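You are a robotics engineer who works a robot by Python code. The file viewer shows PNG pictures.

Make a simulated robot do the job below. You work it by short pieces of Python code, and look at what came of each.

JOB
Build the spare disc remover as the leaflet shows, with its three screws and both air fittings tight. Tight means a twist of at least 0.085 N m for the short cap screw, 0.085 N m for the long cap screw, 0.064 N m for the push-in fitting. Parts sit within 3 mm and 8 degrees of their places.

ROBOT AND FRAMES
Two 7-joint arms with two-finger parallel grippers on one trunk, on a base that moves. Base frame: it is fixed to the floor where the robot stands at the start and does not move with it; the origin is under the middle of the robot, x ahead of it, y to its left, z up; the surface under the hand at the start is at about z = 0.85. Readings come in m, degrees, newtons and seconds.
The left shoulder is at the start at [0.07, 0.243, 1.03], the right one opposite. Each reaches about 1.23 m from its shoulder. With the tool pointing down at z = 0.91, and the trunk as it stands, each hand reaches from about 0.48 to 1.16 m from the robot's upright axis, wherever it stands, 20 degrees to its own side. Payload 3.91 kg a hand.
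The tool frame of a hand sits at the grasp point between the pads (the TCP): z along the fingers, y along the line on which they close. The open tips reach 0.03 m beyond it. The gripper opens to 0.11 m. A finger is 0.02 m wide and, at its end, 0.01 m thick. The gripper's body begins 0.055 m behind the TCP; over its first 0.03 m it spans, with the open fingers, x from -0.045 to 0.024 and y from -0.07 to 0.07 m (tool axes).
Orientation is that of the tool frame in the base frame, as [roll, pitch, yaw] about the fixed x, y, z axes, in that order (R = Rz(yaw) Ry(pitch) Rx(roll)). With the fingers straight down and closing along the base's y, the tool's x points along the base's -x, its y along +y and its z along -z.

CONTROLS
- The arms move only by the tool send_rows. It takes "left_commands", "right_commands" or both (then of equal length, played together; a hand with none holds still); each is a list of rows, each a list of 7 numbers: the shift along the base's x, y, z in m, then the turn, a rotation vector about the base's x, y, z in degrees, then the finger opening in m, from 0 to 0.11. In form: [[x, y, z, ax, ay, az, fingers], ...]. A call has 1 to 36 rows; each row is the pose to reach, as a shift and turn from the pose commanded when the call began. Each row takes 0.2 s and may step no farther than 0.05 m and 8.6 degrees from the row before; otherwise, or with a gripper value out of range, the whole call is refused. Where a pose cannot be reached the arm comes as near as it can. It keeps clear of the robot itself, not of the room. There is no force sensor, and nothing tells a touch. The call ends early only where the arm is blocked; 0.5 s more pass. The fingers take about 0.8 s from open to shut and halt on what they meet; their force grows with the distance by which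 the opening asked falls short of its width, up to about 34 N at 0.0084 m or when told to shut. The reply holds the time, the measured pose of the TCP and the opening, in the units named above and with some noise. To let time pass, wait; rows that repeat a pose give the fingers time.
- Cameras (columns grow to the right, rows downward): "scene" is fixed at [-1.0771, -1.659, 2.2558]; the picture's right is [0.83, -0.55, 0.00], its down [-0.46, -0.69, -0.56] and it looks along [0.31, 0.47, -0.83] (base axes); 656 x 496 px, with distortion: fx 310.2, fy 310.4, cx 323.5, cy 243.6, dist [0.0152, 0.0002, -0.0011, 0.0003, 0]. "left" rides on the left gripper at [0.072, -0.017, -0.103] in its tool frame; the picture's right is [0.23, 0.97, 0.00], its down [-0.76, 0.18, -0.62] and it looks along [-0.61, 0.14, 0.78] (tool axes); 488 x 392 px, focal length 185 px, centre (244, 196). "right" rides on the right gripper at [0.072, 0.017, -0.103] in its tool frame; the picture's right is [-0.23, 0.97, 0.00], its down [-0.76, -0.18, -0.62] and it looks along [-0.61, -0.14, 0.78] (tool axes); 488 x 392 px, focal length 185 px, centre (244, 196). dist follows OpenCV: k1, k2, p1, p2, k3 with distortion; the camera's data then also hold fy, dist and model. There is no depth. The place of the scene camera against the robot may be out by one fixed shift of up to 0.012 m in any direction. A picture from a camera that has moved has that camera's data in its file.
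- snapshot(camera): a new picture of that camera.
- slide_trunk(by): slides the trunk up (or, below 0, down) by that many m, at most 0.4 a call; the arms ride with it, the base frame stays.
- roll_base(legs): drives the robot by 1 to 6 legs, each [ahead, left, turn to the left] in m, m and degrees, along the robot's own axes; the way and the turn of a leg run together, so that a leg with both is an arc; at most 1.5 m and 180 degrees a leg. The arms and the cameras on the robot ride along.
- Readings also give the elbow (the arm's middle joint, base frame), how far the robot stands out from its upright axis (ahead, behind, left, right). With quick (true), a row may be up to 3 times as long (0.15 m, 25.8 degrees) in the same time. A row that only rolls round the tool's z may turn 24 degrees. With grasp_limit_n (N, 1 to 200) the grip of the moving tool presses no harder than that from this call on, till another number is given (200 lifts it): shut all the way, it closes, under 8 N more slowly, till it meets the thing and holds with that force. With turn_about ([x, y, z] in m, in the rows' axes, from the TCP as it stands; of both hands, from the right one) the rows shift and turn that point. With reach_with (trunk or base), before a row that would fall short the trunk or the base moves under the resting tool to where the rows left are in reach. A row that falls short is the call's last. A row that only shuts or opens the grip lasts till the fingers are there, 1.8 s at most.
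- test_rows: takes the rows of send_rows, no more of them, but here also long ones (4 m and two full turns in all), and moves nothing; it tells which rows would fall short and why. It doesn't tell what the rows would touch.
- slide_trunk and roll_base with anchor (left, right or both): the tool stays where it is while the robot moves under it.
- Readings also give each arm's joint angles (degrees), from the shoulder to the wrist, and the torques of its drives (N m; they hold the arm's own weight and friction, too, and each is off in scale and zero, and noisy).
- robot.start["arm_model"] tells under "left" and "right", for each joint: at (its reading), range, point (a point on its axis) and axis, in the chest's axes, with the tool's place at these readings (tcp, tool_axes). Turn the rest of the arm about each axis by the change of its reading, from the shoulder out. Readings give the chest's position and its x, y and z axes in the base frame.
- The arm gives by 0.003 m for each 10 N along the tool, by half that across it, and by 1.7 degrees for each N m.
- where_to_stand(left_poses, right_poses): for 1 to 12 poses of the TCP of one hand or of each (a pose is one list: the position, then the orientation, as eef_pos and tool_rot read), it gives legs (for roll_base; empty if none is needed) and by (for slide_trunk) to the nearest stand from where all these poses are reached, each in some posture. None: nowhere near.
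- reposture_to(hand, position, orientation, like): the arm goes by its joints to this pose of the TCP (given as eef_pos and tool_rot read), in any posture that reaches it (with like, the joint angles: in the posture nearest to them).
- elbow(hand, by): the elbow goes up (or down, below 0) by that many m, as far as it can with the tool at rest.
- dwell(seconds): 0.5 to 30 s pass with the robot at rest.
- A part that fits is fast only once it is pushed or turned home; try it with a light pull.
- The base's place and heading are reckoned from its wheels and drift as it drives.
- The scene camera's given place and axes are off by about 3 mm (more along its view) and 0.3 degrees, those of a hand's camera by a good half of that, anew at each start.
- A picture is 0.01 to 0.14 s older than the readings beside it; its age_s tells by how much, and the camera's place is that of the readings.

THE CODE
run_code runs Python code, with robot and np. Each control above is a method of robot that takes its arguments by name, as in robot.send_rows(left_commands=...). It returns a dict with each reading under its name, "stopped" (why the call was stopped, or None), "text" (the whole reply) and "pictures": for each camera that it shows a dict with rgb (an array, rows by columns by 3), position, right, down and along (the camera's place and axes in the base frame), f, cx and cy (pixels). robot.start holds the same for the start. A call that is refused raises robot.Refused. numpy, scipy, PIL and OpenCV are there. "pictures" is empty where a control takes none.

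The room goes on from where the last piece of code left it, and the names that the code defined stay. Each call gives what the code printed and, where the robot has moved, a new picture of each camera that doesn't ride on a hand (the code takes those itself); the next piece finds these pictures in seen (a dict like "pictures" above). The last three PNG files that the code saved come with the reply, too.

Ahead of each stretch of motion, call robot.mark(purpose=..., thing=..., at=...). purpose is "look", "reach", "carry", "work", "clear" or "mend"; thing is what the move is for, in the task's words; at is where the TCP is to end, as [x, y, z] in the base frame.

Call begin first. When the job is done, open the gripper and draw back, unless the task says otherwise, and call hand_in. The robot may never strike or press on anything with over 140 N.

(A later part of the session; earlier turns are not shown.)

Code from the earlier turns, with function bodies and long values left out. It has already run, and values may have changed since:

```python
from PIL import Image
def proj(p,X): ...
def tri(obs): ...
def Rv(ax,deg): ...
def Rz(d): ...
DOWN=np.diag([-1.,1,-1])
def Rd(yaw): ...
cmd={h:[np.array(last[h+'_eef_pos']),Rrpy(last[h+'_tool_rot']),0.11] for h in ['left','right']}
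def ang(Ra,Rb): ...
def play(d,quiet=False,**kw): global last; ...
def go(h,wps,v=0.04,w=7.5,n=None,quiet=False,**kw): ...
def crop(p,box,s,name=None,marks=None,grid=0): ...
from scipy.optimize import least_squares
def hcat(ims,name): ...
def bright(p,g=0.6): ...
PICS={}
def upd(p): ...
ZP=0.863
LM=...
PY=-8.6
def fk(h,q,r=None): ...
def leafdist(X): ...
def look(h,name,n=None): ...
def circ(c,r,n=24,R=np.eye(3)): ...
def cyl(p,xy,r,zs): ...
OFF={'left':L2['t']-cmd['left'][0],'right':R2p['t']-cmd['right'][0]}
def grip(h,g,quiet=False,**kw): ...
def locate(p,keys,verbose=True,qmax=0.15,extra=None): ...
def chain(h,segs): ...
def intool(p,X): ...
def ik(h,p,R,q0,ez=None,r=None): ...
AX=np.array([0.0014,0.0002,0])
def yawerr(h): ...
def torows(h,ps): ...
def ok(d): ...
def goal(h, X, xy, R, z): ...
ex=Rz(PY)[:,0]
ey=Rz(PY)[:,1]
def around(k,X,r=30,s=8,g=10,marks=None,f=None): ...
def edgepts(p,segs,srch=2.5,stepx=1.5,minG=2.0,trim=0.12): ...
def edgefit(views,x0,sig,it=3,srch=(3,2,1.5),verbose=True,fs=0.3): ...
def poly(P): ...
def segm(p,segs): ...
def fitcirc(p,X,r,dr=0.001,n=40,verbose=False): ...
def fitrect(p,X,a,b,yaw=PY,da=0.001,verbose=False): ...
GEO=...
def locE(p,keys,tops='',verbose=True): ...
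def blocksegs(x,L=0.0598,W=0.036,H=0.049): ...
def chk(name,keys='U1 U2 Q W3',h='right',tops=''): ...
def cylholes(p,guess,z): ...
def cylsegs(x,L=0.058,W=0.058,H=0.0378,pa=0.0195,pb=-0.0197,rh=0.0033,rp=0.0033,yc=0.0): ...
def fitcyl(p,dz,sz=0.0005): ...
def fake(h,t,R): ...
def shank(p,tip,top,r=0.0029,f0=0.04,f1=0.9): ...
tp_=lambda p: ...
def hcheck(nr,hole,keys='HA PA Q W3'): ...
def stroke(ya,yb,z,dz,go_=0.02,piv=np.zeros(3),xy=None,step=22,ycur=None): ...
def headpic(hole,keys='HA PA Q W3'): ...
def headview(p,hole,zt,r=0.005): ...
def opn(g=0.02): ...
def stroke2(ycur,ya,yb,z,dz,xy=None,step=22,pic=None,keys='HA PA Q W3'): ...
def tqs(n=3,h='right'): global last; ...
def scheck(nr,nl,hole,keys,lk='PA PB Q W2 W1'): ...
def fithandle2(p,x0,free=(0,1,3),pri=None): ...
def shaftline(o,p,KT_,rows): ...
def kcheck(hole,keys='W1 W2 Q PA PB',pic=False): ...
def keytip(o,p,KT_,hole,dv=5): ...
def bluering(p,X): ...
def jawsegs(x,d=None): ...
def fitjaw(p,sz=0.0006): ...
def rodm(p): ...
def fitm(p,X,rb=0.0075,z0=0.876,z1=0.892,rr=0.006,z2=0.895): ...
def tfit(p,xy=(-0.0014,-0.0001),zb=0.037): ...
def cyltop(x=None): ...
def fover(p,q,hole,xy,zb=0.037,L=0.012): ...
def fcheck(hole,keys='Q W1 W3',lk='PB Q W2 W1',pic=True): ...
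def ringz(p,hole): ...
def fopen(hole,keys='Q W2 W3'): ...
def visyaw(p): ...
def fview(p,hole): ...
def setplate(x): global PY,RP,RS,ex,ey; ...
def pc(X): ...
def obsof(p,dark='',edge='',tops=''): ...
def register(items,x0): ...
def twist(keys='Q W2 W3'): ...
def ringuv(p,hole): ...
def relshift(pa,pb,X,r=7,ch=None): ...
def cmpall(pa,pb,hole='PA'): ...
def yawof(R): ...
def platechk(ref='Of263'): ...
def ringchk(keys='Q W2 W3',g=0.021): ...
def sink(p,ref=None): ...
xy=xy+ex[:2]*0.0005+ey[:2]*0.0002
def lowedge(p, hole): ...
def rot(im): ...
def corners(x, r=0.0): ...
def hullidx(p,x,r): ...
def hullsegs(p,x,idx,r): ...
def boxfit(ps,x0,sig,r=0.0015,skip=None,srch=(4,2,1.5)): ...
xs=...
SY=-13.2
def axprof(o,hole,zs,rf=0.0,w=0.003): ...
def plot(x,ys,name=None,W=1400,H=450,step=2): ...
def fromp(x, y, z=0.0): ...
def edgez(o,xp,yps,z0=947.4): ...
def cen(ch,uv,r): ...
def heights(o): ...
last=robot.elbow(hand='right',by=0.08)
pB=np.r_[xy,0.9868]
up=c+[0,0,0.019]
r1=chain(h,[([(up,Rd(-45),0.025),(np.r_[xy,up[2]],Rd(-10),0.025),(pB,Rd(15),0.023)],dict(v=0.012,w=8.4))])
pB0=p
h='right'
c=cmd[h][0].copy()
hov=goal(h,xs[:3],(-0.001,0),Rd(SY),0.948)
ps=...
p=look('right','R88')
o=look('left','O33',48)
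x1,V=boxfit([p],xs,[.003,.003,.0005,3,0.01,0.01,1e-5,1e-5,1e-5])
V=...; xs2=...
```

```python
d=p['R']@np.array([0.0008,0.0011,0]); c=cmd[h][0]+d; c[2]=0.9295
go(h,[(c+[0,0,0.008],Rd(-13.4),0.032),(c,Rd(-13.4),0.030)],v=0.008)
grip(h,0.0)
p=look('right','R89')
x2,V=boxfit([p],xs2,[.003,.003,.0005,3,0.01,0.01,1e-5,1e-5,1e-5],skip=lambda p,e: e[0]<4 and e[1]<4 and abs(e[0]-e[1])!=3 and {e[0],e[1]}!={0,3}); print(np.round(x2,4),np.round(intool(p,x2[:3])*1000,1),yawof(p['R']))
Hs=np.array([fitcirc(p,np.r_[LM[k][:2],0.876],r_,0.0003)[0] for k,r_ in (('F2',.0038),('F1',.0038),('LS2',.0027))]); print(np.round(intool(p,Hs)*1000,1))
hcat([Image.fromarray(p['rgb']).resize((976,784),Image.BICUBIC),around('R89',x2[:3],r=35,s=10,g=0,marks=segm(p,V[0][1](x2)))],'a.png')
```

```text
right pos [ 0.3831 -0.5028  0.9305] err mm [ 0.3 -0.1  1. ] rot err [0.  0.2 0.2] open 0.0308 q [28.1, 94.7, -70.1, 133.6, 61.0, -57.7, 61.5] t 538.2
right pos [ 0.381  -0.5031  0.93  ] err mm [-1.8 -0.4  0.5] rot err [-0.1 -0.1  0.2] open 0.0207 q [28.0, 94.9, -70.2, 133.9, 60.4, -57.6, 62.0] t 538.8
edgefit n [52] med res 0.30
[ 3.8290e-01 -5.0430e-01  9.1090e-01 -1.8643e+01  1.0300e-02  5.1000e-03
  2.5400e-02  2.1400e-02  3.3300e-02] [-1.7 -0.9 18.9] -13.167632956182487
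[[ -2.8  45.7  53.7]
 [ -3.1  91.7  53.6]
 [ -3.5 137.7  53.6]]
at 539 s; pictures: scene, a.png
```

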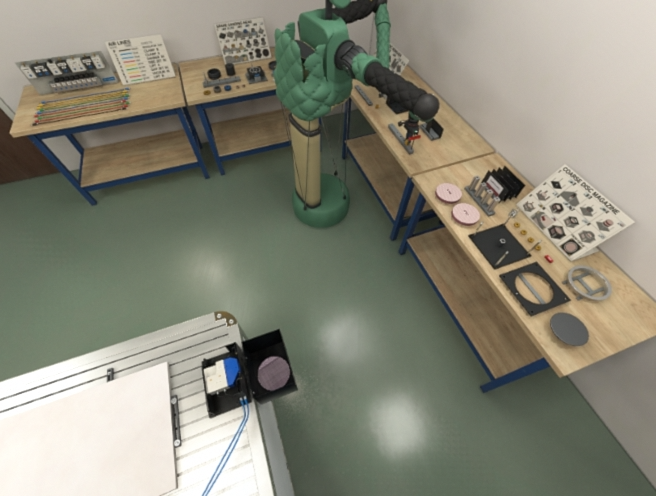

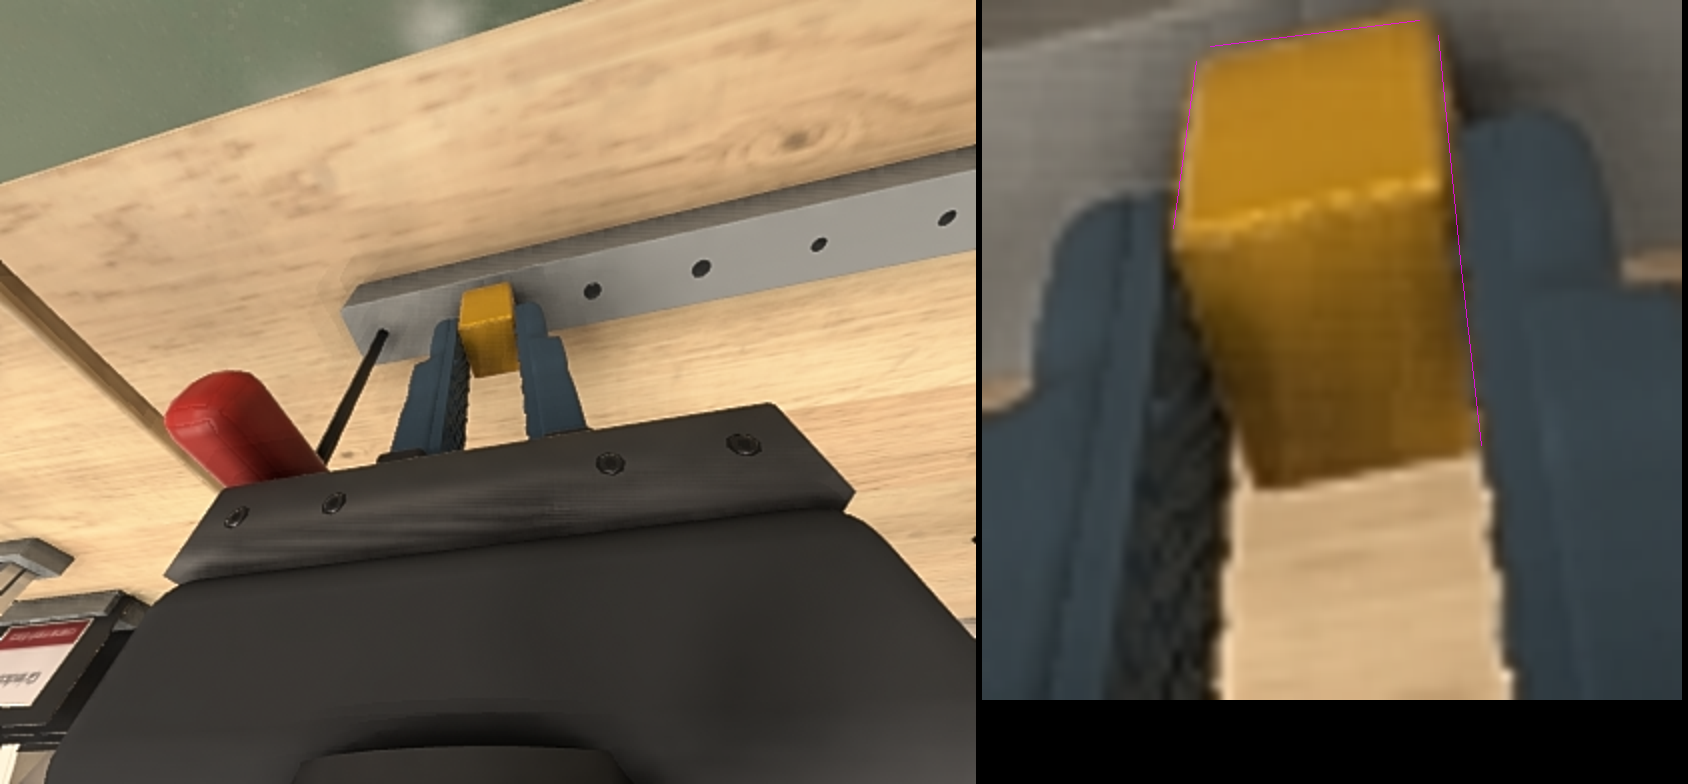

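```python
def intoolbox(p,b):  # b: tool x,y,z of top centre, yaw offset, pitch(about tool y), L,W,H ; for a tool pointing down
    return np.r_[p['t']+p['R']@b[:3],yawof(p['R'])+b[3],0,b[4],b[5:8]]
p=PICS['R89']; b0=np.array([-0.0022,-0.0003,0.0189,0,0,0.0254,0.0214,0.0333]); print(hullidx(p,intoolbox(p,b0),0.0015))
def sensfit(p,b0,sig=[.002,.001,.0005,0.2,0.01,1e-5,1e-5,1e-5]):
    idx=[e for e in hullidx(p,intoolbox(p,b0),0.0015) if set(e) in ({0,3},{5,6},{2,6},{1,5})]
    m=lambda b:hullsegs(p,intoolbox(p,b),idx,0.0015); b=edgefit([(p,m)],b0,sig,srch=(2,1.5,1.5)); print(np.round(b[:3]*1000,2),b[3:5]); return b,m
bs,m=sensfit(p,b0)
around('R89',x2[:3],r=35,s=10,g=0,marks=segm(p,m(bs))).save('a.png')
RL=Rz(-35)@cmd['left'][1]; pL=np.array([0.49,0.29,1.10])
pl=chain('left',[([([0.505,-0.085,1.06],Rz(-4)@cmd['left'][1]),([0.49,0.08,1.10],Rz(-18)@cmd['left'][1]),(pL,RL)],dict(v=0.04,w=7))])
print(len(pl),robot.test_rows(left_commands=torows('left',pl))['text'])
q=np.array(last['left_joint angles'])
for p_,R_,g_ in pl[::2]:
    q,e,el=ik('left',p_,R_,q); pts,_=fk('left',q); print(np.round(p_,3),np.round(q),round(e,2),np.round(el,3),'leaf %.2f'%leafdist(np.array(pts[3:8])).min())
```

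```text
[(np.int32(1), np.int32(2)), (np.int32(2), np.int32(6)), (np.int32(6), np.int32(7)), (np.int32(7), np.int32(4)), (np.int32(4), np.int32(0)), (np.int32(0), np.int32(1))]
edgefit n [11] med res 0.10
[-2.13 -0.34 18.9 ] [2.23302327e-04 1.19399919e-05]
13 left hand would fall short: row 6, 7, 8, 9, 10, 11, 12, 13 (row 6: joint 4 at its end (1 is at the shoulder); short by 0.025 m and 2.0 degrees; the last pose is in reach with the trunk moved by 0.1 m; with reach_with the robot looks for a place from which the rows are in reach)
[ 0.521 -0.111  1.032] [  98.    4. -124.  127. -134.   87.  -40.] 0.0 [0.609 0.241 1.451] leaf 0.24
[ 0.502 -0.053  1.068] [ 103.   10. -126.  136. -137.   85.  -42.] 0.0 [0.599 0.3   1.491] leaf 0.24
[0.496 0.018 1.085] [ 107.   18. -132.  143. -145.   80.  -47.] 0.0 [0.576 0.383 1.524] leaf 0.24
[0.49 0.09 1.1 ] [ 113.   29. -140.  148. -154.   72.  -54.] 0.0 [0.529 0.476 1.554] leaf 0.26
[0.49  0.164 1.1  ] [ 119.   40. -151.  150. -164.   61.  -63.] 0.0 [0.457 0.573 1.571] leaf 0.28
[0.49  0.238 1.1  ] [ 130.   51. -166.  150. -172.   47.  -72.] 0.0 [0.362 0.649 1.591] leaf 0.29
[0.49 0.29 1.1 ] [ 140.   55. -179.  148. -177.   35.  -77.] 0.0 [0.296 0.68  1.609] leaf 0.30
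at 539 s; pictures: scene, a.png
```

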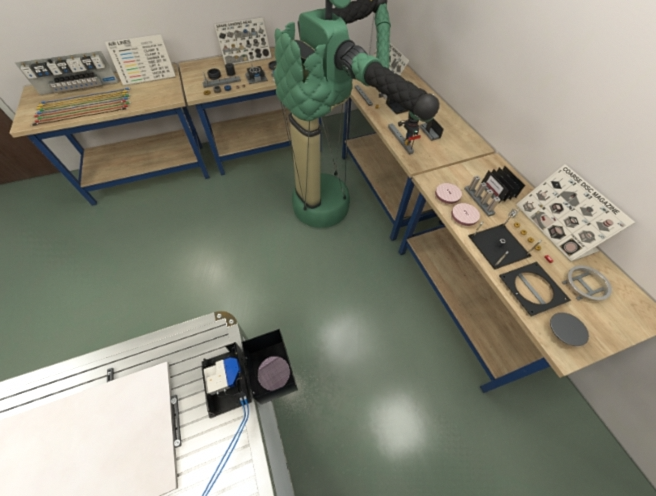

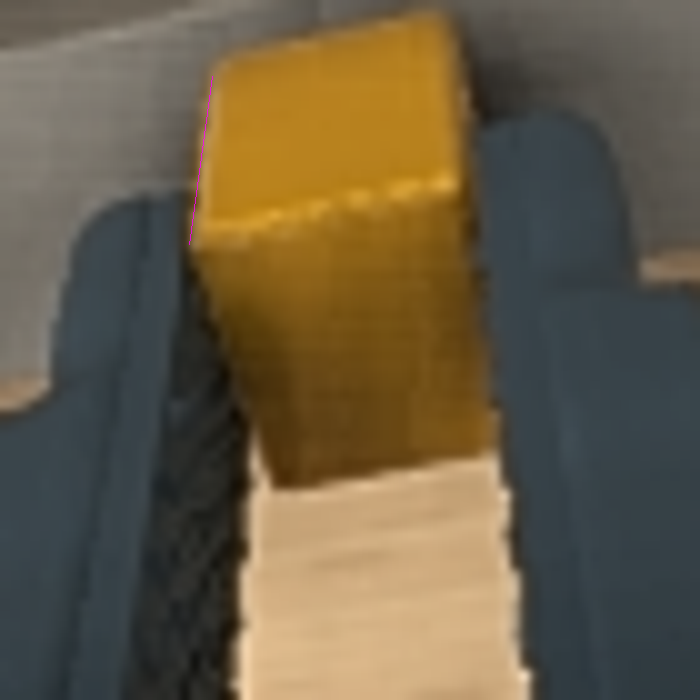

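```python
def sensfit(p,b0,sig=[.002,.001,.0005,0.2,0.01,1e-5,1e-5,1e-5],E=({0,1},{6,7},{2,6})):
    idx=[e for e in hullidx(p,intoolbox(p,b0),0.0015) if set(e) in E]
    m=lambda b:hullsegs(p,intoolbox(p,b),idx,0.0015); b=edgefit([(p,m)],b0,sig,srch=(2,1.5,1.5)); print(np.round(b[:3]*1000,2),np.round(b[3:5],2)); return b,m
bs,m=sensfit(p,b0)
around('R89',x2[:3],r=35,s=10,g=0,marks=segm(p,m(bs))).save('a.png')
def Rt(yaw,tilt): return Rz(yaw)@Rv([0,1,0],-tilt)@DOWN
print(ang(Rt(7,40),cmd['left'][1]))
pl=chain('left',[([([0.52,-0.075,1.035],Rt(3,32)),([0.535,0.08,1.04],Rt(-18,18)),([0.54,0.28,1.02],Rt(-45,22))],dict(v=0.04,w=7))])
print(len(pl),robot.test_rows(left_commands=torows('left',pl))['text'])
q=np.array(last['left_joint angles'])
for p_,R_,g_ in pl[::2]+pl[-1:]:
    q,e,el=ik('left',p_,R_,q); pts,_=fk('left',q); print(np.round(p_,3),np.round(q),round(e,2),np.round(el,3),'leaf %.2f'%leafdist(np.array(pts[3:8])).min())
```

```text
edgefit n [38] med res 0.10
[-1.88 -0.24 19.32] [ 0.01 -0.  ]
2.626810652436871e-15
12 every row is in reach
[ 0.526 -0.104  1.025] [  98.    5. -124.  126. -133.   84.  -43.] 0.0 [0.609 0.258 1.447] leaf 0.23
[ 0.524 -0.032  1.036] [ 102.   16. -127.  132. -132.   72.  -54.] 0.0 [0.591 0.357 1.482] leaf 0.20
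[0.531 0.042 1.039] [ 107.   25. -133.  135. -130.   59.  -71.] 0.0 [0.555 0.446 1.516] leaf 0.19
[0.536 0.117 1.036] [ 113.   33. -142.  136. -130.   48.  -87.] 0.0 [0.509 0.517 1.545] leaf 0.20
[0.538 0.191 1.029] [ 118.   41. -152.  137. -136.   38. -100.] 0.0 [0.456 0.579 1.563] leaf 0.21
[0.54  0.265 1.021] [ 126.   44. -165.  135. -140.   25. -113.] 0.0 [0.41  0.61  1.594] leaf 0.22
[0.54 0.28 1.02] [ 127.   45. -168.  134. -141.   22. -115.] 0.0 [0.402 0.613 1.6  ] leaf 0.22
at 539 s; pictures: scene, a.png
```

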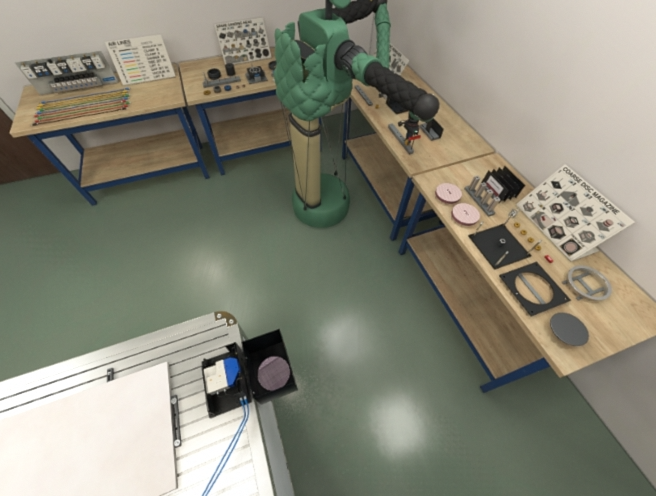

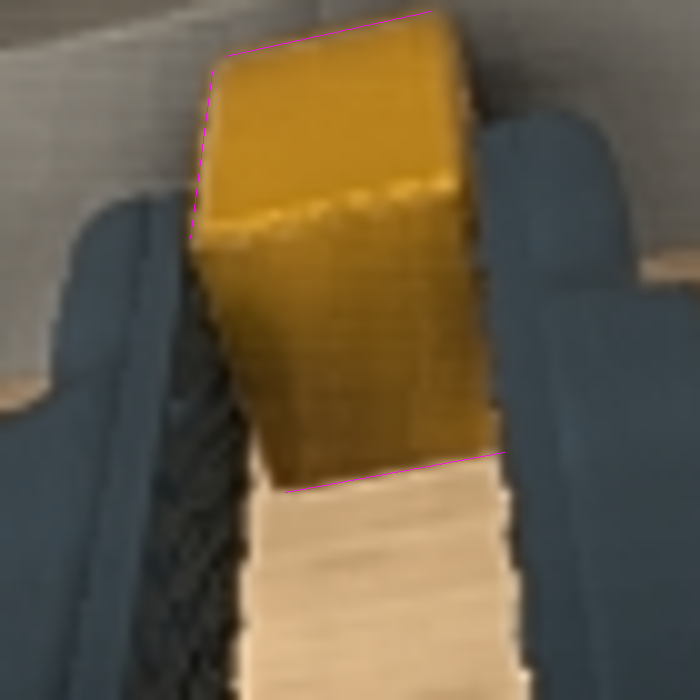

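```python
h='right'; c=cmd[h][0].copy(); sT=np.array([-0.0022,-0.0003]); sB=0.0535; OFF['right']=np.array([0.0,0.0,0.0003])
hov=goal(h,LM['Q'],sT,Rd(PY),ZP+sB+0.0135)
ps=chain(h,[([(c+[0,0,0.018],Rd(-13.4),0.0)],dict(v=0.009,ease=False)),
 ([(c+[0.008,0.012,0.045],Rd(-13.2)),([0.45,-0.42,0.99],Rd(-12)),([0.555,-0.27,0.985],Rd(-10)),(hov+[-0.008,-0.025,0.025],Rd(PY)),(hov+[0,-0.002,0.008],Rd(PY)),(hov,Rd(PY))],dict(v=0.035,w=8))])
print(len(ps),len(pl)); ok({h:ps})
robot.mark(purpose='carry',thing='orange sensor',at=[float(v) for v in hov])
play({h:ps,'left':pl})
p=look('right','R90'); Image.fromarray(p['rgb']).resize((1464,1176),Image.BICUBIC).save('a.png')
o=look('left','O34'); Image.fromarray(o['rgb']).resize((976,784),Image.BICUBIC).save('b.png')
```

```text
19 12
right pos [ 0.6282 -0.1077  0.9301] err mm [ 0.8 -1.7  0.1] rot err [ 0.1  0.1 -0.2] open 0.0207 q [47.2, 39.5, -70.0, 114.3, 56.8, -94.0, 77.0] t 543.8
left pos [0.5425 0.278  1.0236] err mm [ 2.5 -2.   3.6] rot err [-0.1 -0.1 -0. ] open 0.1097 q [96.7, 70.4, -125.5, 135.6, -122.3, 48.5, -150.1] t 543.8
at 544 s; pictures: scene, a.png, b.png
```

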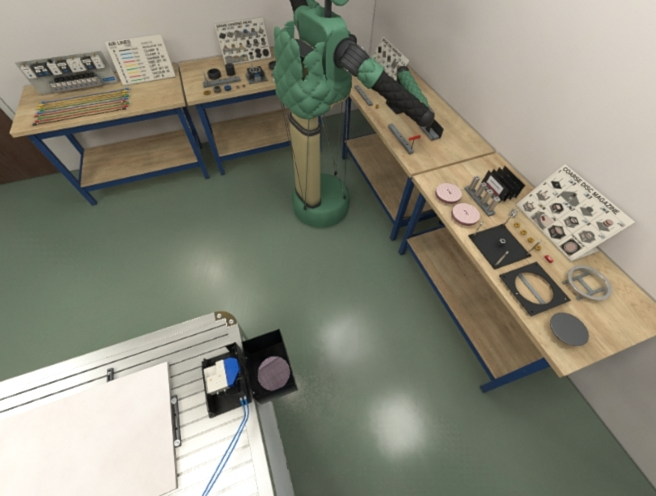

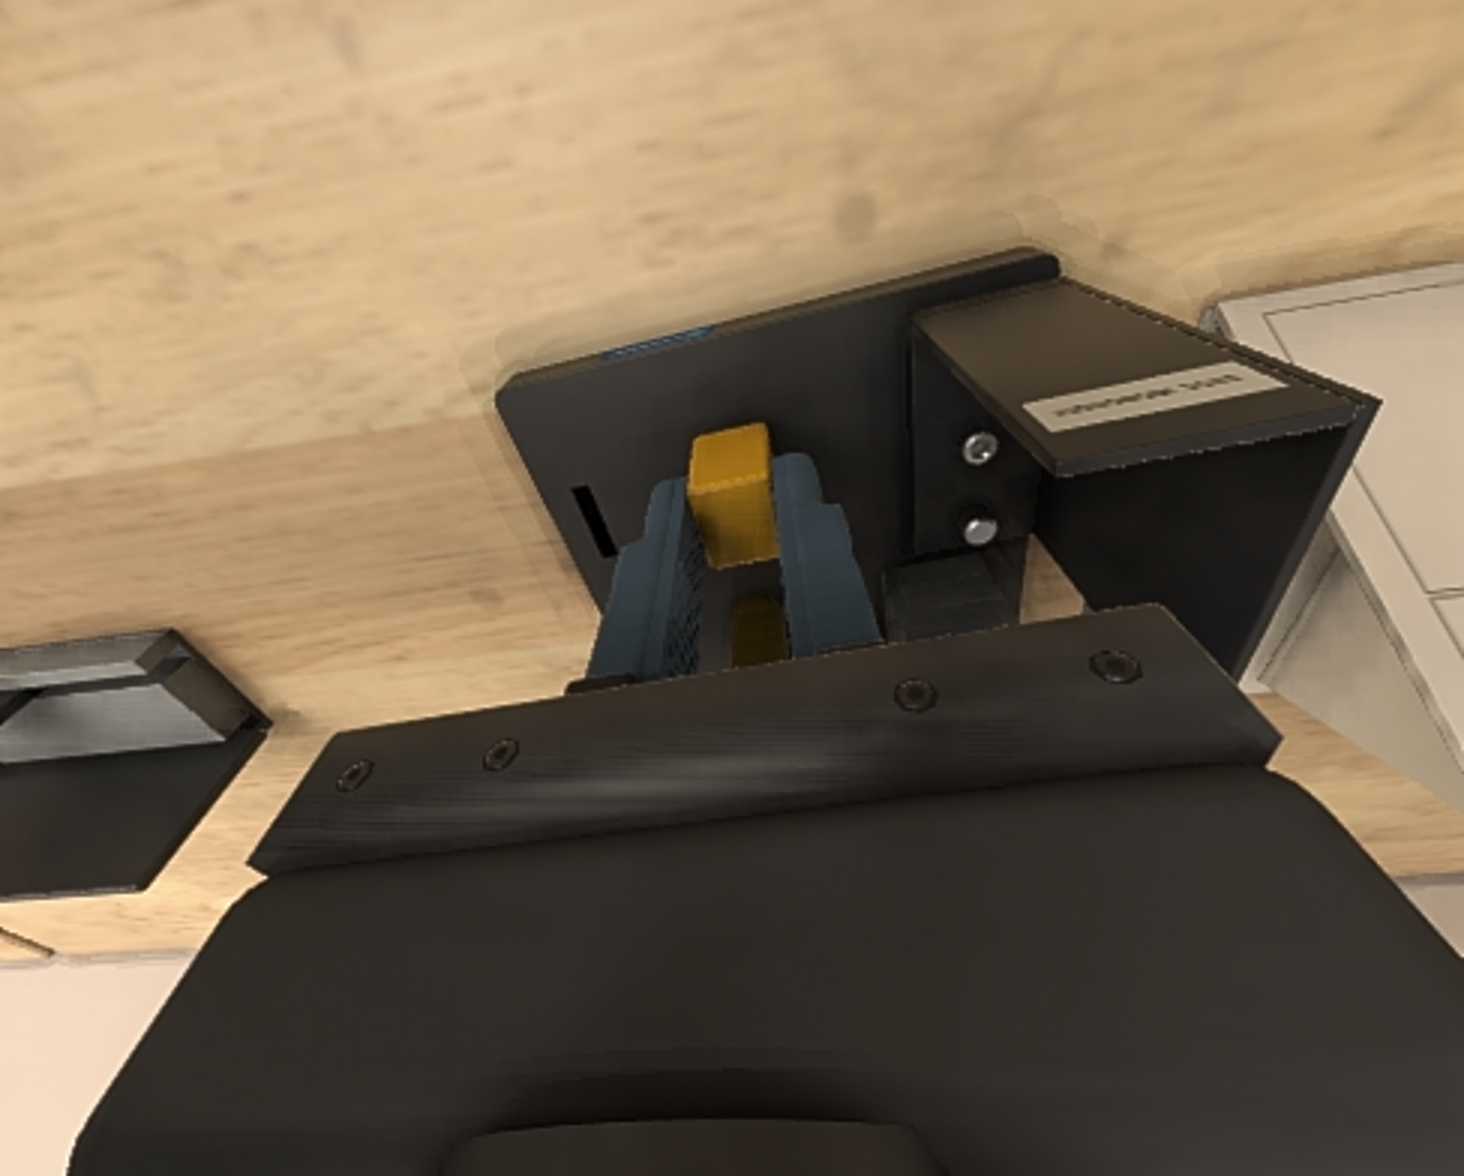

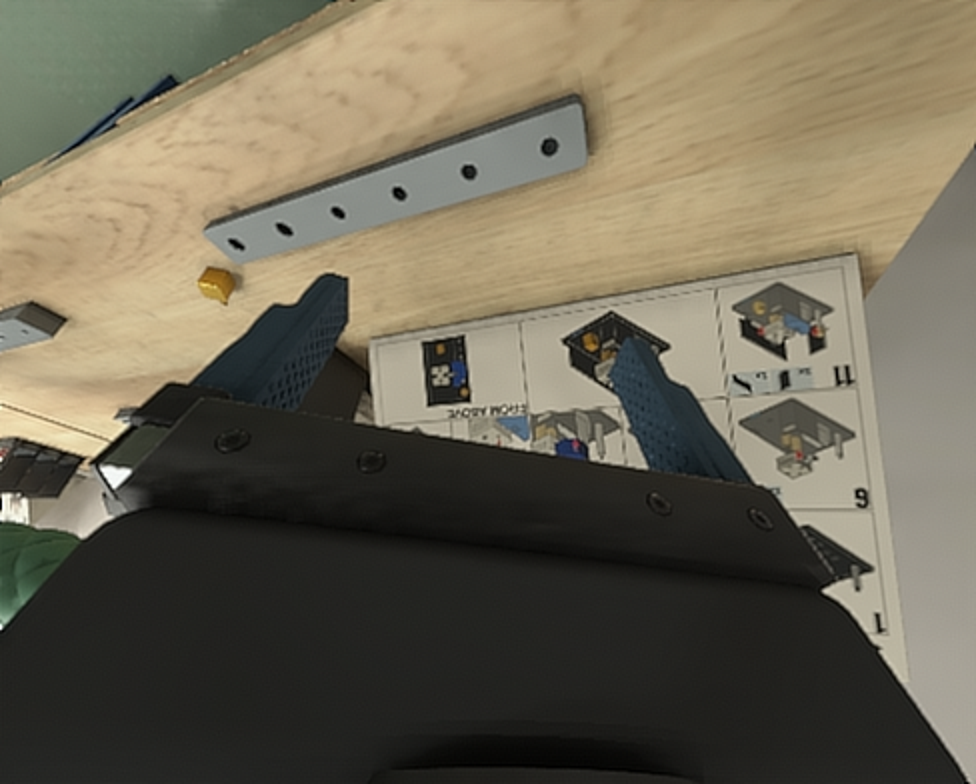

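```python
refs=['Rg290','Rg291','Rg272','Rf270','R84']
def topcen(p,X,r=0.0045):
    return cen(p['flt'].mean(2).astype(np.float32),proj(p,X),r*185/((X-p['position'])@p['along'])*1.25)[0]
for nm,X0 in [('T3',LM['T3']),('SH',np.r_[LM['H4'][:2],0.876]),('T5',LM['T5'])]:
    ob=[(PICS[k],*topcen(PICS[k],X0)) for k in refs]; X,e=tri(ob); print(nm,pc(X),pc(X0),e)
    if nm!='T5': LM[nm+'v']=X
def linefit(p,a,b,axis):
    m=lambda x:[(fromp(*(np.array(a)+np.eye(3)[axis]*x[0])),fromp(*(np.array(b)+np.eye(3)[axis]*x[1])))]
    return np.round(edgefit([(p,m)],[0,0],[3,3],verbose=False,srch=(4,2,1.5)),2)
for k in refs: print(k,'right edge',linefit(PICS[k],(620,-79,863.3),(690,-79,863.3),1),'W2',pc(fitrect(PICS[k],LM['W2'],GEO['W2'][1],GEO['W2'][2],yaw=PY,da=0.0005)[0]),np.round(fitrect(PICS[k],LM['W2'],GEO['W2'][1],GEO['W2'][2],yaw=PY,da=0.0005)[1]*2000,1),'Q',pc(fitrect(PICS[k],LM['Q'],GEO['Q'][1],GEO['Q'][2],yaw=PY,da=0.0005)[0]),np.round(fitrect(PICS[k],LM['Q'],GEO['Q'][1],GEO['Q'][2],yaw=PY,da=0.0005)[1]*2000,1))
print(GEO)
p=PICS['R90']
def rectP(k,a,b): return LM[k]+np.c_[np.array([[1,1],[1,-1],[-1,-1],[-1,1],[1,1]])*[a,b],np.zeros(5)]@Rz(PY).T
crop(bright(p),(155,100,345,215),8,'a.png',marks=[proj(p,rectP('W2',.0152,.0032)),proj(p,rectP('Q',.0051,.0051)),proj(p,LM['T3v']),proj(p,LM['SHv']),proj(p,np.array([fromp(612,-79,863.3),fromp(690,-79,863.3)]))])
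```

```text
T3 [678.4  62.8 878.7] [679.2  63.  879.1] [array([-0. ,  0.4]), array([-0.7,  0.3]), array([0.3, 0.2]), array([ 0.6, -0.5]), array([ 0.3, -0. ])]
SH [650.4  62.4 874.7] [651.1  63.1 876. ] [array([ 0.4, -0.4]), array([ 0.4, -0.2]), array([-0.3, -1.1]), array([-0.2,  1.2]), array([0.1, 0.4])]
T5 [623.4  62.2 879.3] [623.   63.2 879.1] [array([0.4, 0.6]), array([ 0.7, -0.4]), array([-0.3, -0.5]), array([ 0. , -0.2]), array([0.2, 0.5])]
Rg290 right edge [-2.26 -2.41] W2 [656.8 -66.1 863.3] [30.7  6.2] Q [640.9  -9.  863.3] [10.4 10.3]
Rg291 right edge [-2.3  -2.26] W2 [656.8 -66.1 863.3] [30.7  6.3] Q [640.9  -9.  863.3] [10.4 10.4]
Rg272 right edge [-2.42 -2.66] W2 [656.8 -66.1 863.3] [30.4  6.6] Q [640.9  -9.  863.3] [10.2 10.1]
Rf270 right edge [-2.36 -2.68] W2 [656.7 -66.1 863.3] [30.6  6.6] Q [641.   -9.  863.3] [10.2 10.1]
R84 right edge [-1.71 -1.78] W2 [656.8 -66.  863.3] [30.3  5.6] Q [640.8  -9.  863.3] [10.   9.9]
{'U1': ('c', 0.0109), 'U2': ('c', 0.0109), 'Q': ('r', 0.0051, 0.0051), 'W3': ('r', 0.003, 0.0152), 'W1': ('r', 0.0152, 0.003), 'W2': ('r', 0.0152, 0.003), 'HA': ('c', np.float64(0.0031843961663976916)), 'HB': ('c', np.float64(0.0031843961663976916)), 'PA': ('c', np.float64(0.003675643208630827)), 'PB': ('c', np.float64(0.003675643208630827))}
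at 544 s; pictures: a.png
```

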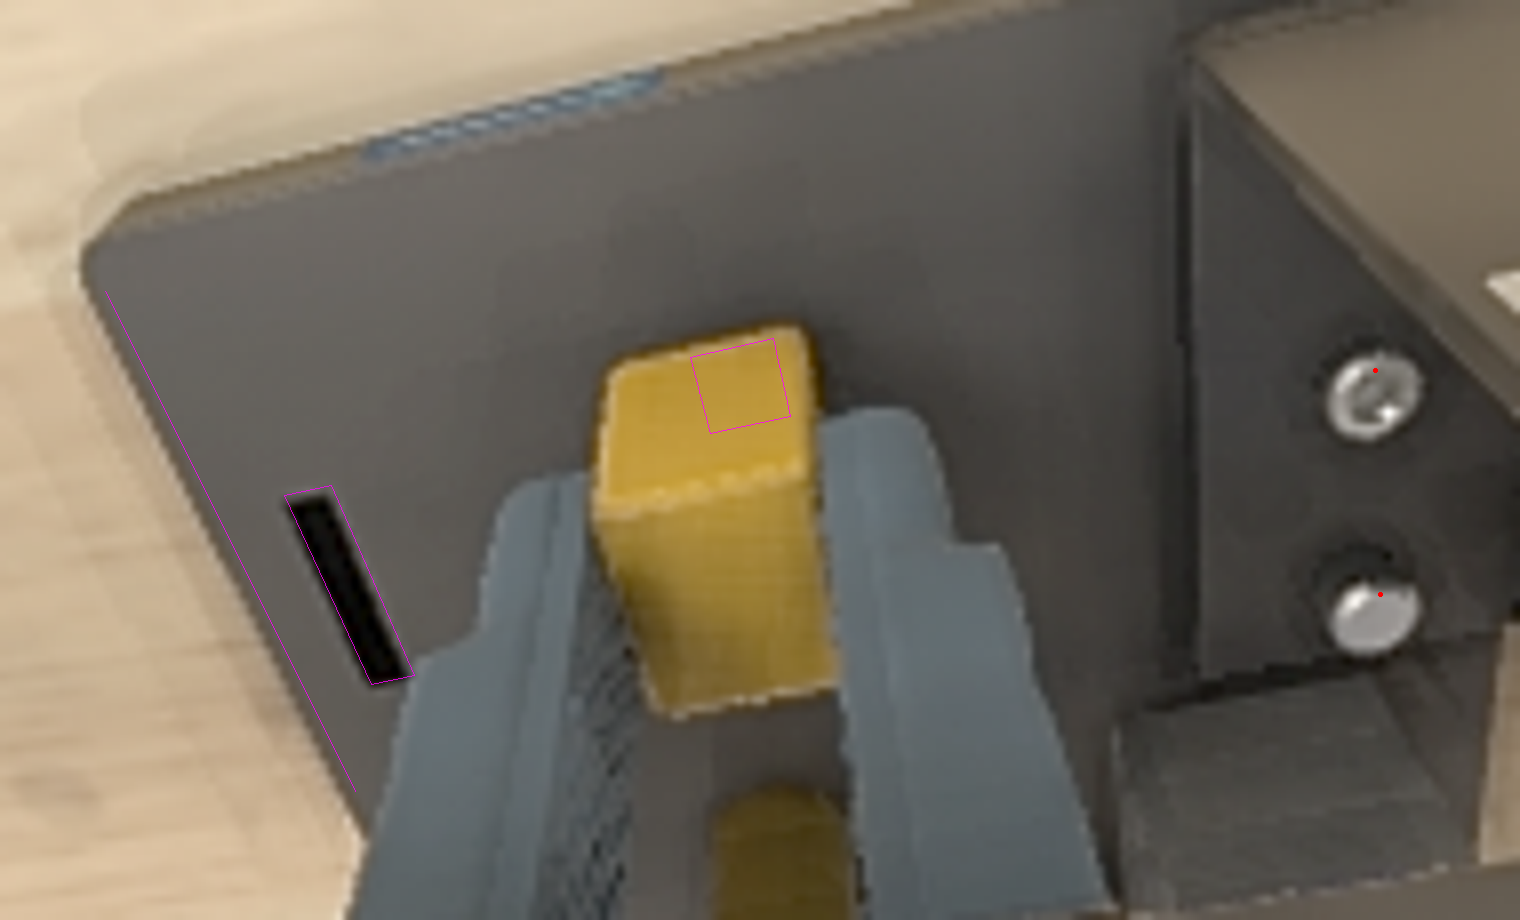

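```python
def locS(p,segs,verbose=True,srch=(3,2,1.5),sig=(1.2,1.2,1.2,.08,.08,.12)):
    sig=np.array(sig)
    for s_ in srch:
        E=edgepts(p,segs,s_); idx=[a[0] for a in E]; Qp=np.array([a[1] for a in E]); w=np.array([a[2] for a in E]); P3=np.array([s[:2] for s in segs])
        def f(d):
            p['d']=d.copy(); upd(p); S=proj(p,P3); A=S[idx,0];T=S[idx,1]-A;T/=np.linalg.norm(T,axis=1)[:,None]
            return np.r_[w*((Qp-A)[:,0]*T[:,1]-(Qp-A)[:,1]*T[:,0]),d/sig*0.5]
        s=least_squares(f,p['d'],loss='soft_l1',f_scale=0.3); f(s.x)
    if verbose: print(p['name'],'n',len(E),'med %.2f'%np.median(abs(s.fun[:-6])),'d',np.round(p['d'],2),'t',pc(p['t']),'yaw %.2f'%yawof(p['R']))
    return p
for k in ['Rg290','Rg291','Rg272','R84']:
    q=PICS[k]; X,r_=fitcirc(q,LM['T3'],0.0042,0.0005); X2,r2=fitcirc(q,np.r_[LM['H4'][:2],0.8775],0.0042,0.0005); print(k,'T3',pc(X),round(r_*1000,2),'SH',pc(X2),round(r2*1000,2))
X,r_=fitcirc(p,LM['T3']+[0.001,0,0],0.0042,0.0005); X2,r2=fitcirc(p,np.r_[LM['H4'][:2]+[0.001,0],0.8775],0.0042,0.0005); print('now T3',pc(X),round(r_*1000,2),'SH',pc(X2),round(r2*1000,2))
segs=poly(rectP('W2',.01525,.0031))+poly([fromp(615,-81.3,863.3),fromp(690,-81.3,863.3)])+poly(circ(LM['T3'],0.0042,16))
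locS(p,segs); bs,m=sensfit(p,bs)
print('peg',pc(p['t']+p['R']@[*sT,sB]),'Q',pc(LM['Q']))
hcat([crop(bright(p),(155,100,345,215),7,marks=segm(p,segs)+segm(p,m(bs))+cyl(p,LM['H4'],0.0042,[0.8775])+cyl(p,LM['S2'],0.0109,[ZP])),around('Rg291',LM['H3'],r=28,s=10,g=0,marks=cyl(PICS['Rg291'],LM['T3'],0.0042,[LM['T3'][2]])+cyl(PICS['Rg291'],LM['H4'],0.0042,[0.8775]))],'a.png')
```

```text
Rg290 T3 [679.7  64.5 879.1] 4.75 SH [651.   62.7 877.5] 4.8
Rg291 T3 [679.3  64.3 879.1] 5.03 SH [650.9  62.6 877.5] 4.8
Rg272 T3 [679.   63.7 879.1] 4.94 SH [651.   62.2 877.5] 4.9
R84 T3 [678.2  62.6 879.1] 4.07 SH [651.   62.8 877.5] 4.62
now T3 [681.5  62.1 879.1] 5.04 SH [651.9  61.4 877.5] 4.85
R90 n 97 med 0.21 d [-1.98  1.63  1.31 -0.18  0.01  0.41] t [637.2  -9.5 931.6] yaw -8.84
edgefit n [40] med res 0.10
[-0.71  0.16 16.95] [0.02 0.  ]
peg [639.3  -9.9 878.1] Q [640.8  -8.9 863.3]
at 544 s; pictures: a.png
```

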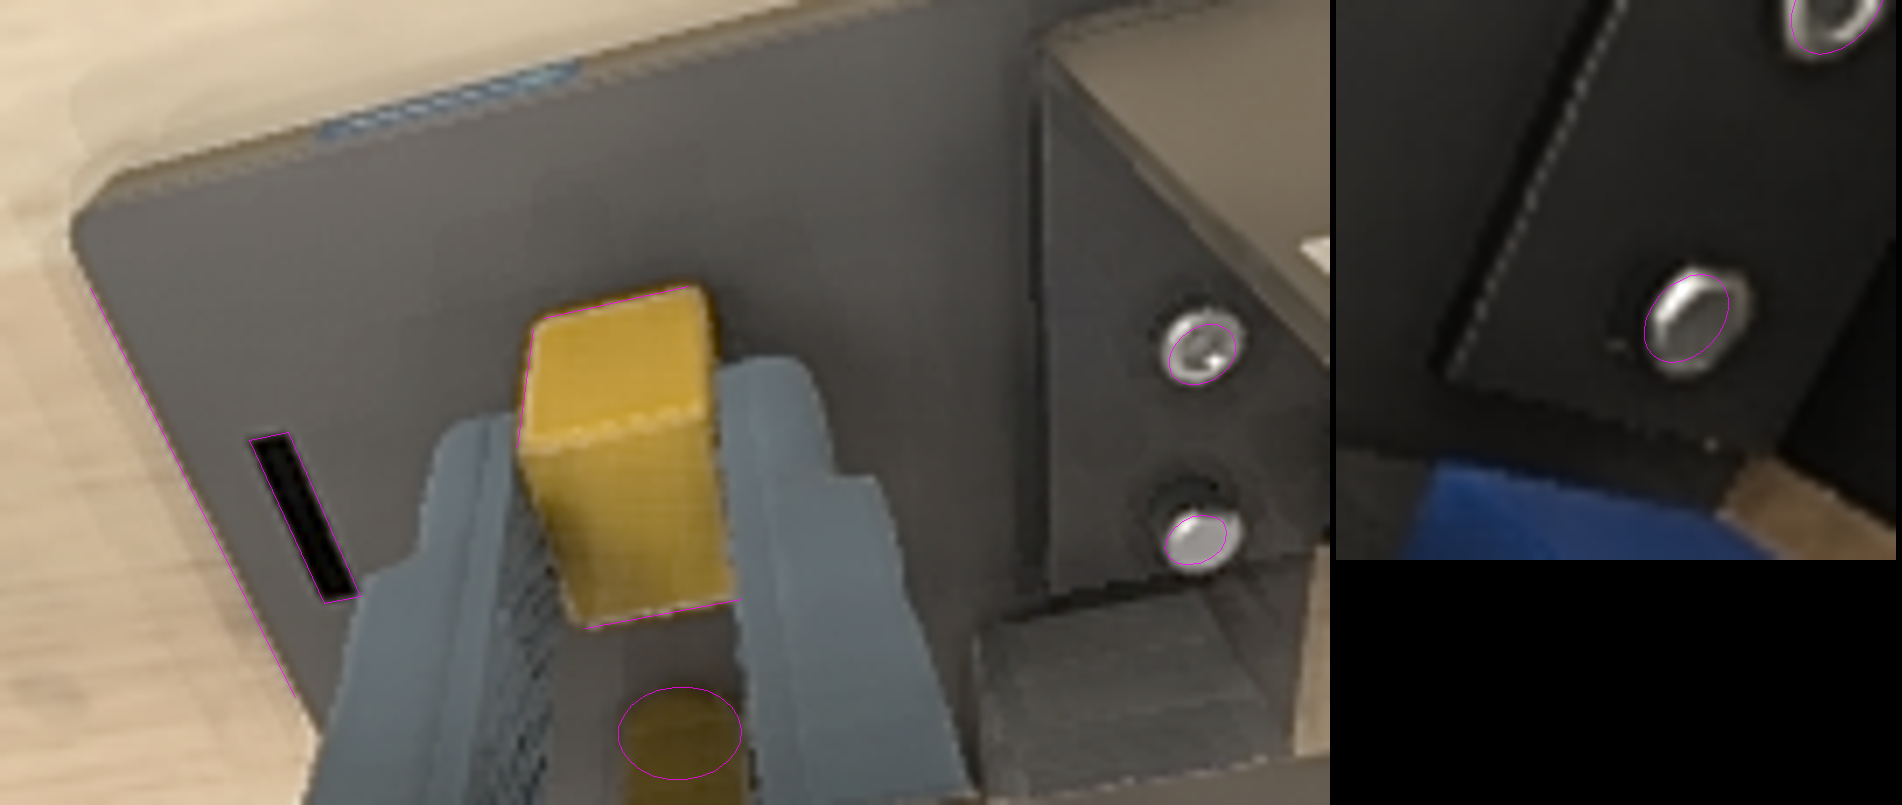

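```python
SH=fromp(651.0,62.6,877.5)
segsQ=poly(rectP('W2',.01525,.0031))+poly([fromp(615,-81.3,863.3),fromp(690,-81.3,863.3)])+poly(circ(SH,0.0048,24))+poly(circ(fromp(679.3,63.5,879.1),0.0049,24))
p['d']=np.zeros(6); upd(p); locS(p,segsQ); print('peg',pc(p['t']+p['R']@[*sT,sB]),'Q',pc(LM['Q']))
p['d']=np.zeros(6); upd(p); locS(p,segsQ[:29]); print('peg',pc(p['t']+p['R']@[*sT,sB]),'Q',pc(LM['Q']))
hcat([crop(bright(PICS[k],0.7),(222,135,268,195),14,grid=5) for k in ('R89','R90')],'a.png')
```

```text
R90 n 127 med 0.22 d [-1.2   1.44  0.82 -0.24  0.06  0.08] t [637.9  -9.6 931.1] yaw -9.17
peg [640.1 -10.  877.6] Q [640.8  -8.9 863.3]
R90 n 107 med 0.22 d [-1.17  1.15  1.02 -0.03  0.01  0.03] t [638.   -9.9 931.3] yaw -9.22
peg [640.2 -10.1 877.8] Q [640.8  -8.9 863.3]
at 544 s; pictures: a.png
```

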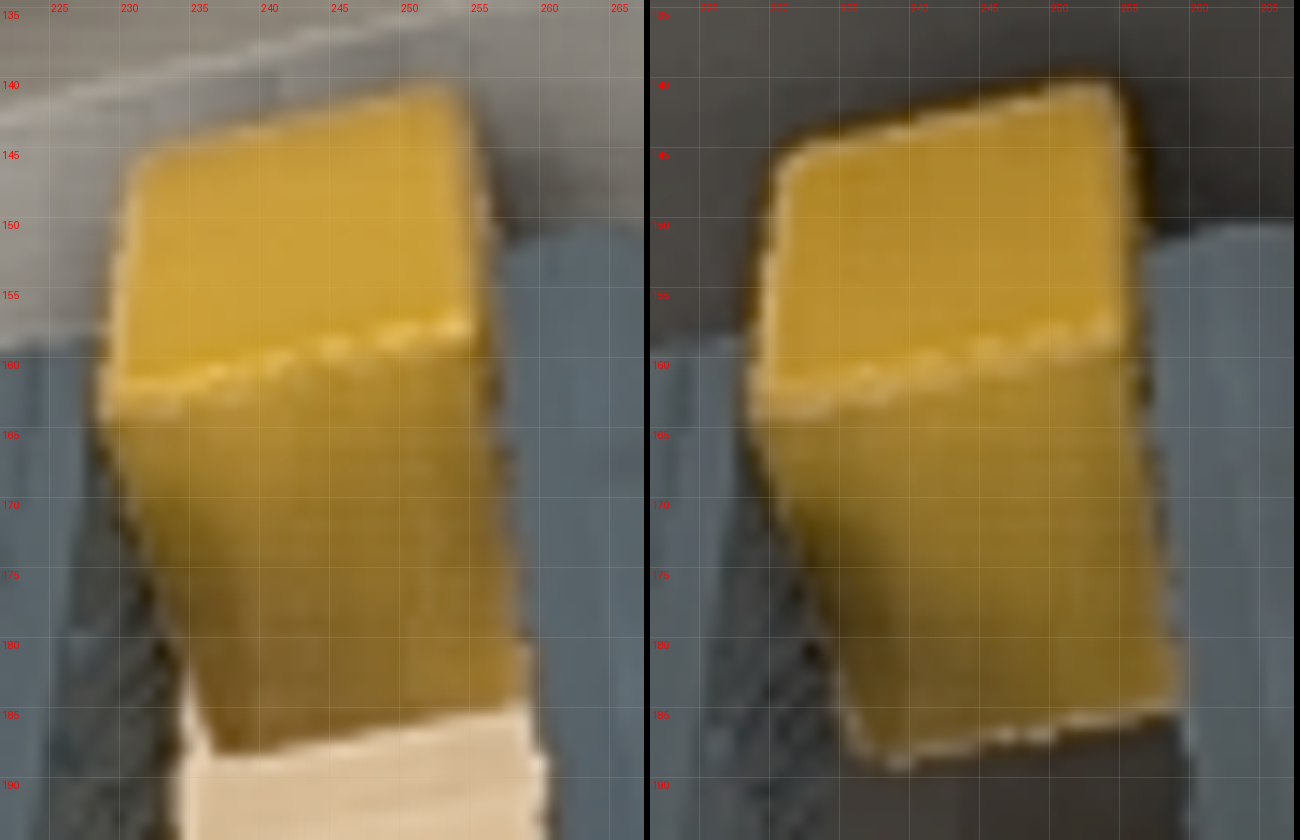

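```python
def schk():
    p=look('right','R%d'%len(PICS)); locS(p,segsQ[:29],verbose=False); print('peg',pc(p['t']+p['R']@[*sT,sB]),'Q',pc(LM['Q']),'off',np.round((p['t']-cmd['right'][0])*1000,1),'yaw %.2f'%yawof(p['R']),last['right_joint torques']); return p
print(last['right_joint torques'])
c=cmd[h][0]+ex*0.00065+ey*0.00115
play({h:[(c+[0,0,-z],Rd(PY+0.1),0.0) for z in (0.001,0.003,0.005,0.0068,0.008)]}); p=schk()
```

```text
[35.3, 8.16, 11.15, 10.12, 0.38, 0.12, 0.42]
right pos [ 0.6297 -0.1049  0.9216] err mm [ 1.4  0.  -0.4] rot err [-0.2  0.1  0.1] open 0.0207 q [47.0, 39.1, -70.4, 113.7, 56.2, -93.8, 76.5] t 545.1
peg [640.4  -9.  869.6] Q [640.8  -8.9 863.3] off [-1.1 -0.7  1. ] yaw -8.75 [36.73, 6.14, 10.74, 9.68, 0.69, 0.71, 0.37]
at 545 s; pictures: scene
```

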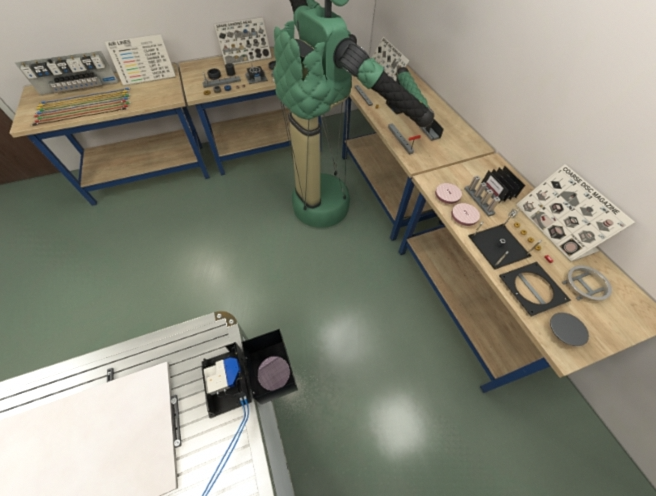

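```python
c=cmd[h][0]+ex*0.0002
play({h:[(c+[0,0,-z],Rd(PY),0.0) for z in (0.002,0.004,0.006,0.0075,0.009)]}); p=schk()
hcat([crop(bright(PICS[k],0.7),(222,130,268,195),12,grid=5) for k in ('R90',p['name'])],'a.png')
```

```text
right pos [ 0.6301 -0.1063  0.9168] err mm [ 1.6 -1.3  3.8] rot err [-0.1  0.   0.2] open 0.0207 q [46.7, 39.1, -70.5, 113.4, 55.8, -93.3, 76.2] t 546.2
peg [640.6  -9.4 864.3] Q [640.8  -8.9 863.3] off [-1.2 -1.3  4.8] yaw -8.76 [30.21, 3.91, 6.95, 10.49, 1.39, 0.83, 0.49]
at 546 s; pictures: scene, a.png
```

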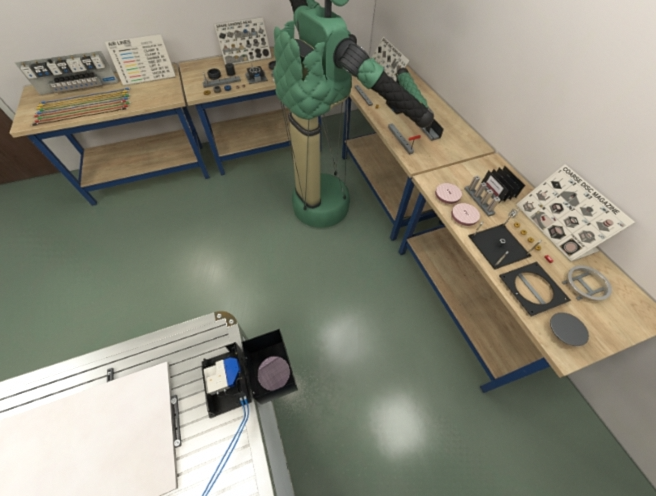

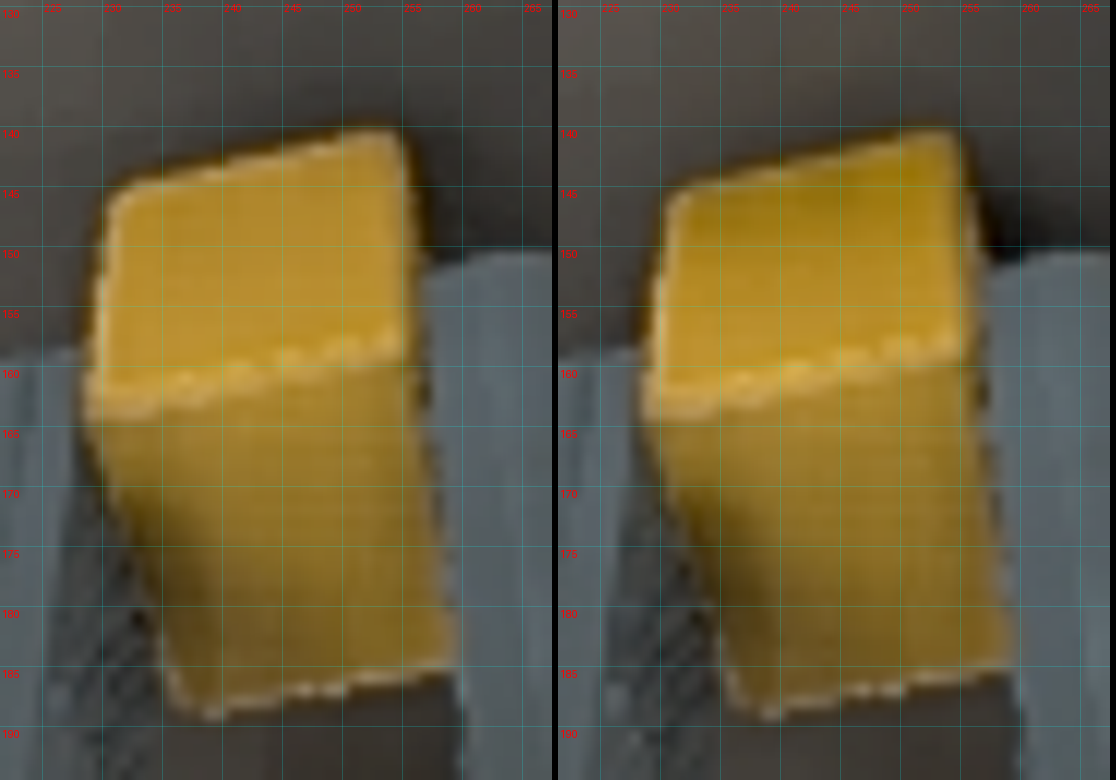

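```python
c=cmd[h][0].copy()
robot.mark(purpose='work',thing='orange sensor',at=[float(c[0]),float(c[1]),0.9165])
play({h:[(c+[0,0,-z],Rd(PY),0.0) for z in (0.002,0.0035)]}); p=schk()
hcat([crop(bright(PICS[k],0.7),(222,130,268,195),12,grid=5) for k in ('R90',p['name'])],'a.png')
```

```text
right pos [ 0.6301 -0.1063  0.9168] err mm [ 1.6 -1.3  7.3] rot err [-0.1  0.   0.2] open 0.0207 q [46.7, 39.0, -70.5, 113.2, 55.9, -93.3, 76.1] t 546.8
peg [640.6  -9.4 864.3] Q [640.8  -8.9 863.3] off [-1.2 -1.3  8.3] yaw -8.76 [28.02, 6.33, 4.25, 7.03, 0.7, 1.22, 0.39]
at 547 s; pictures: scene, a.png
```

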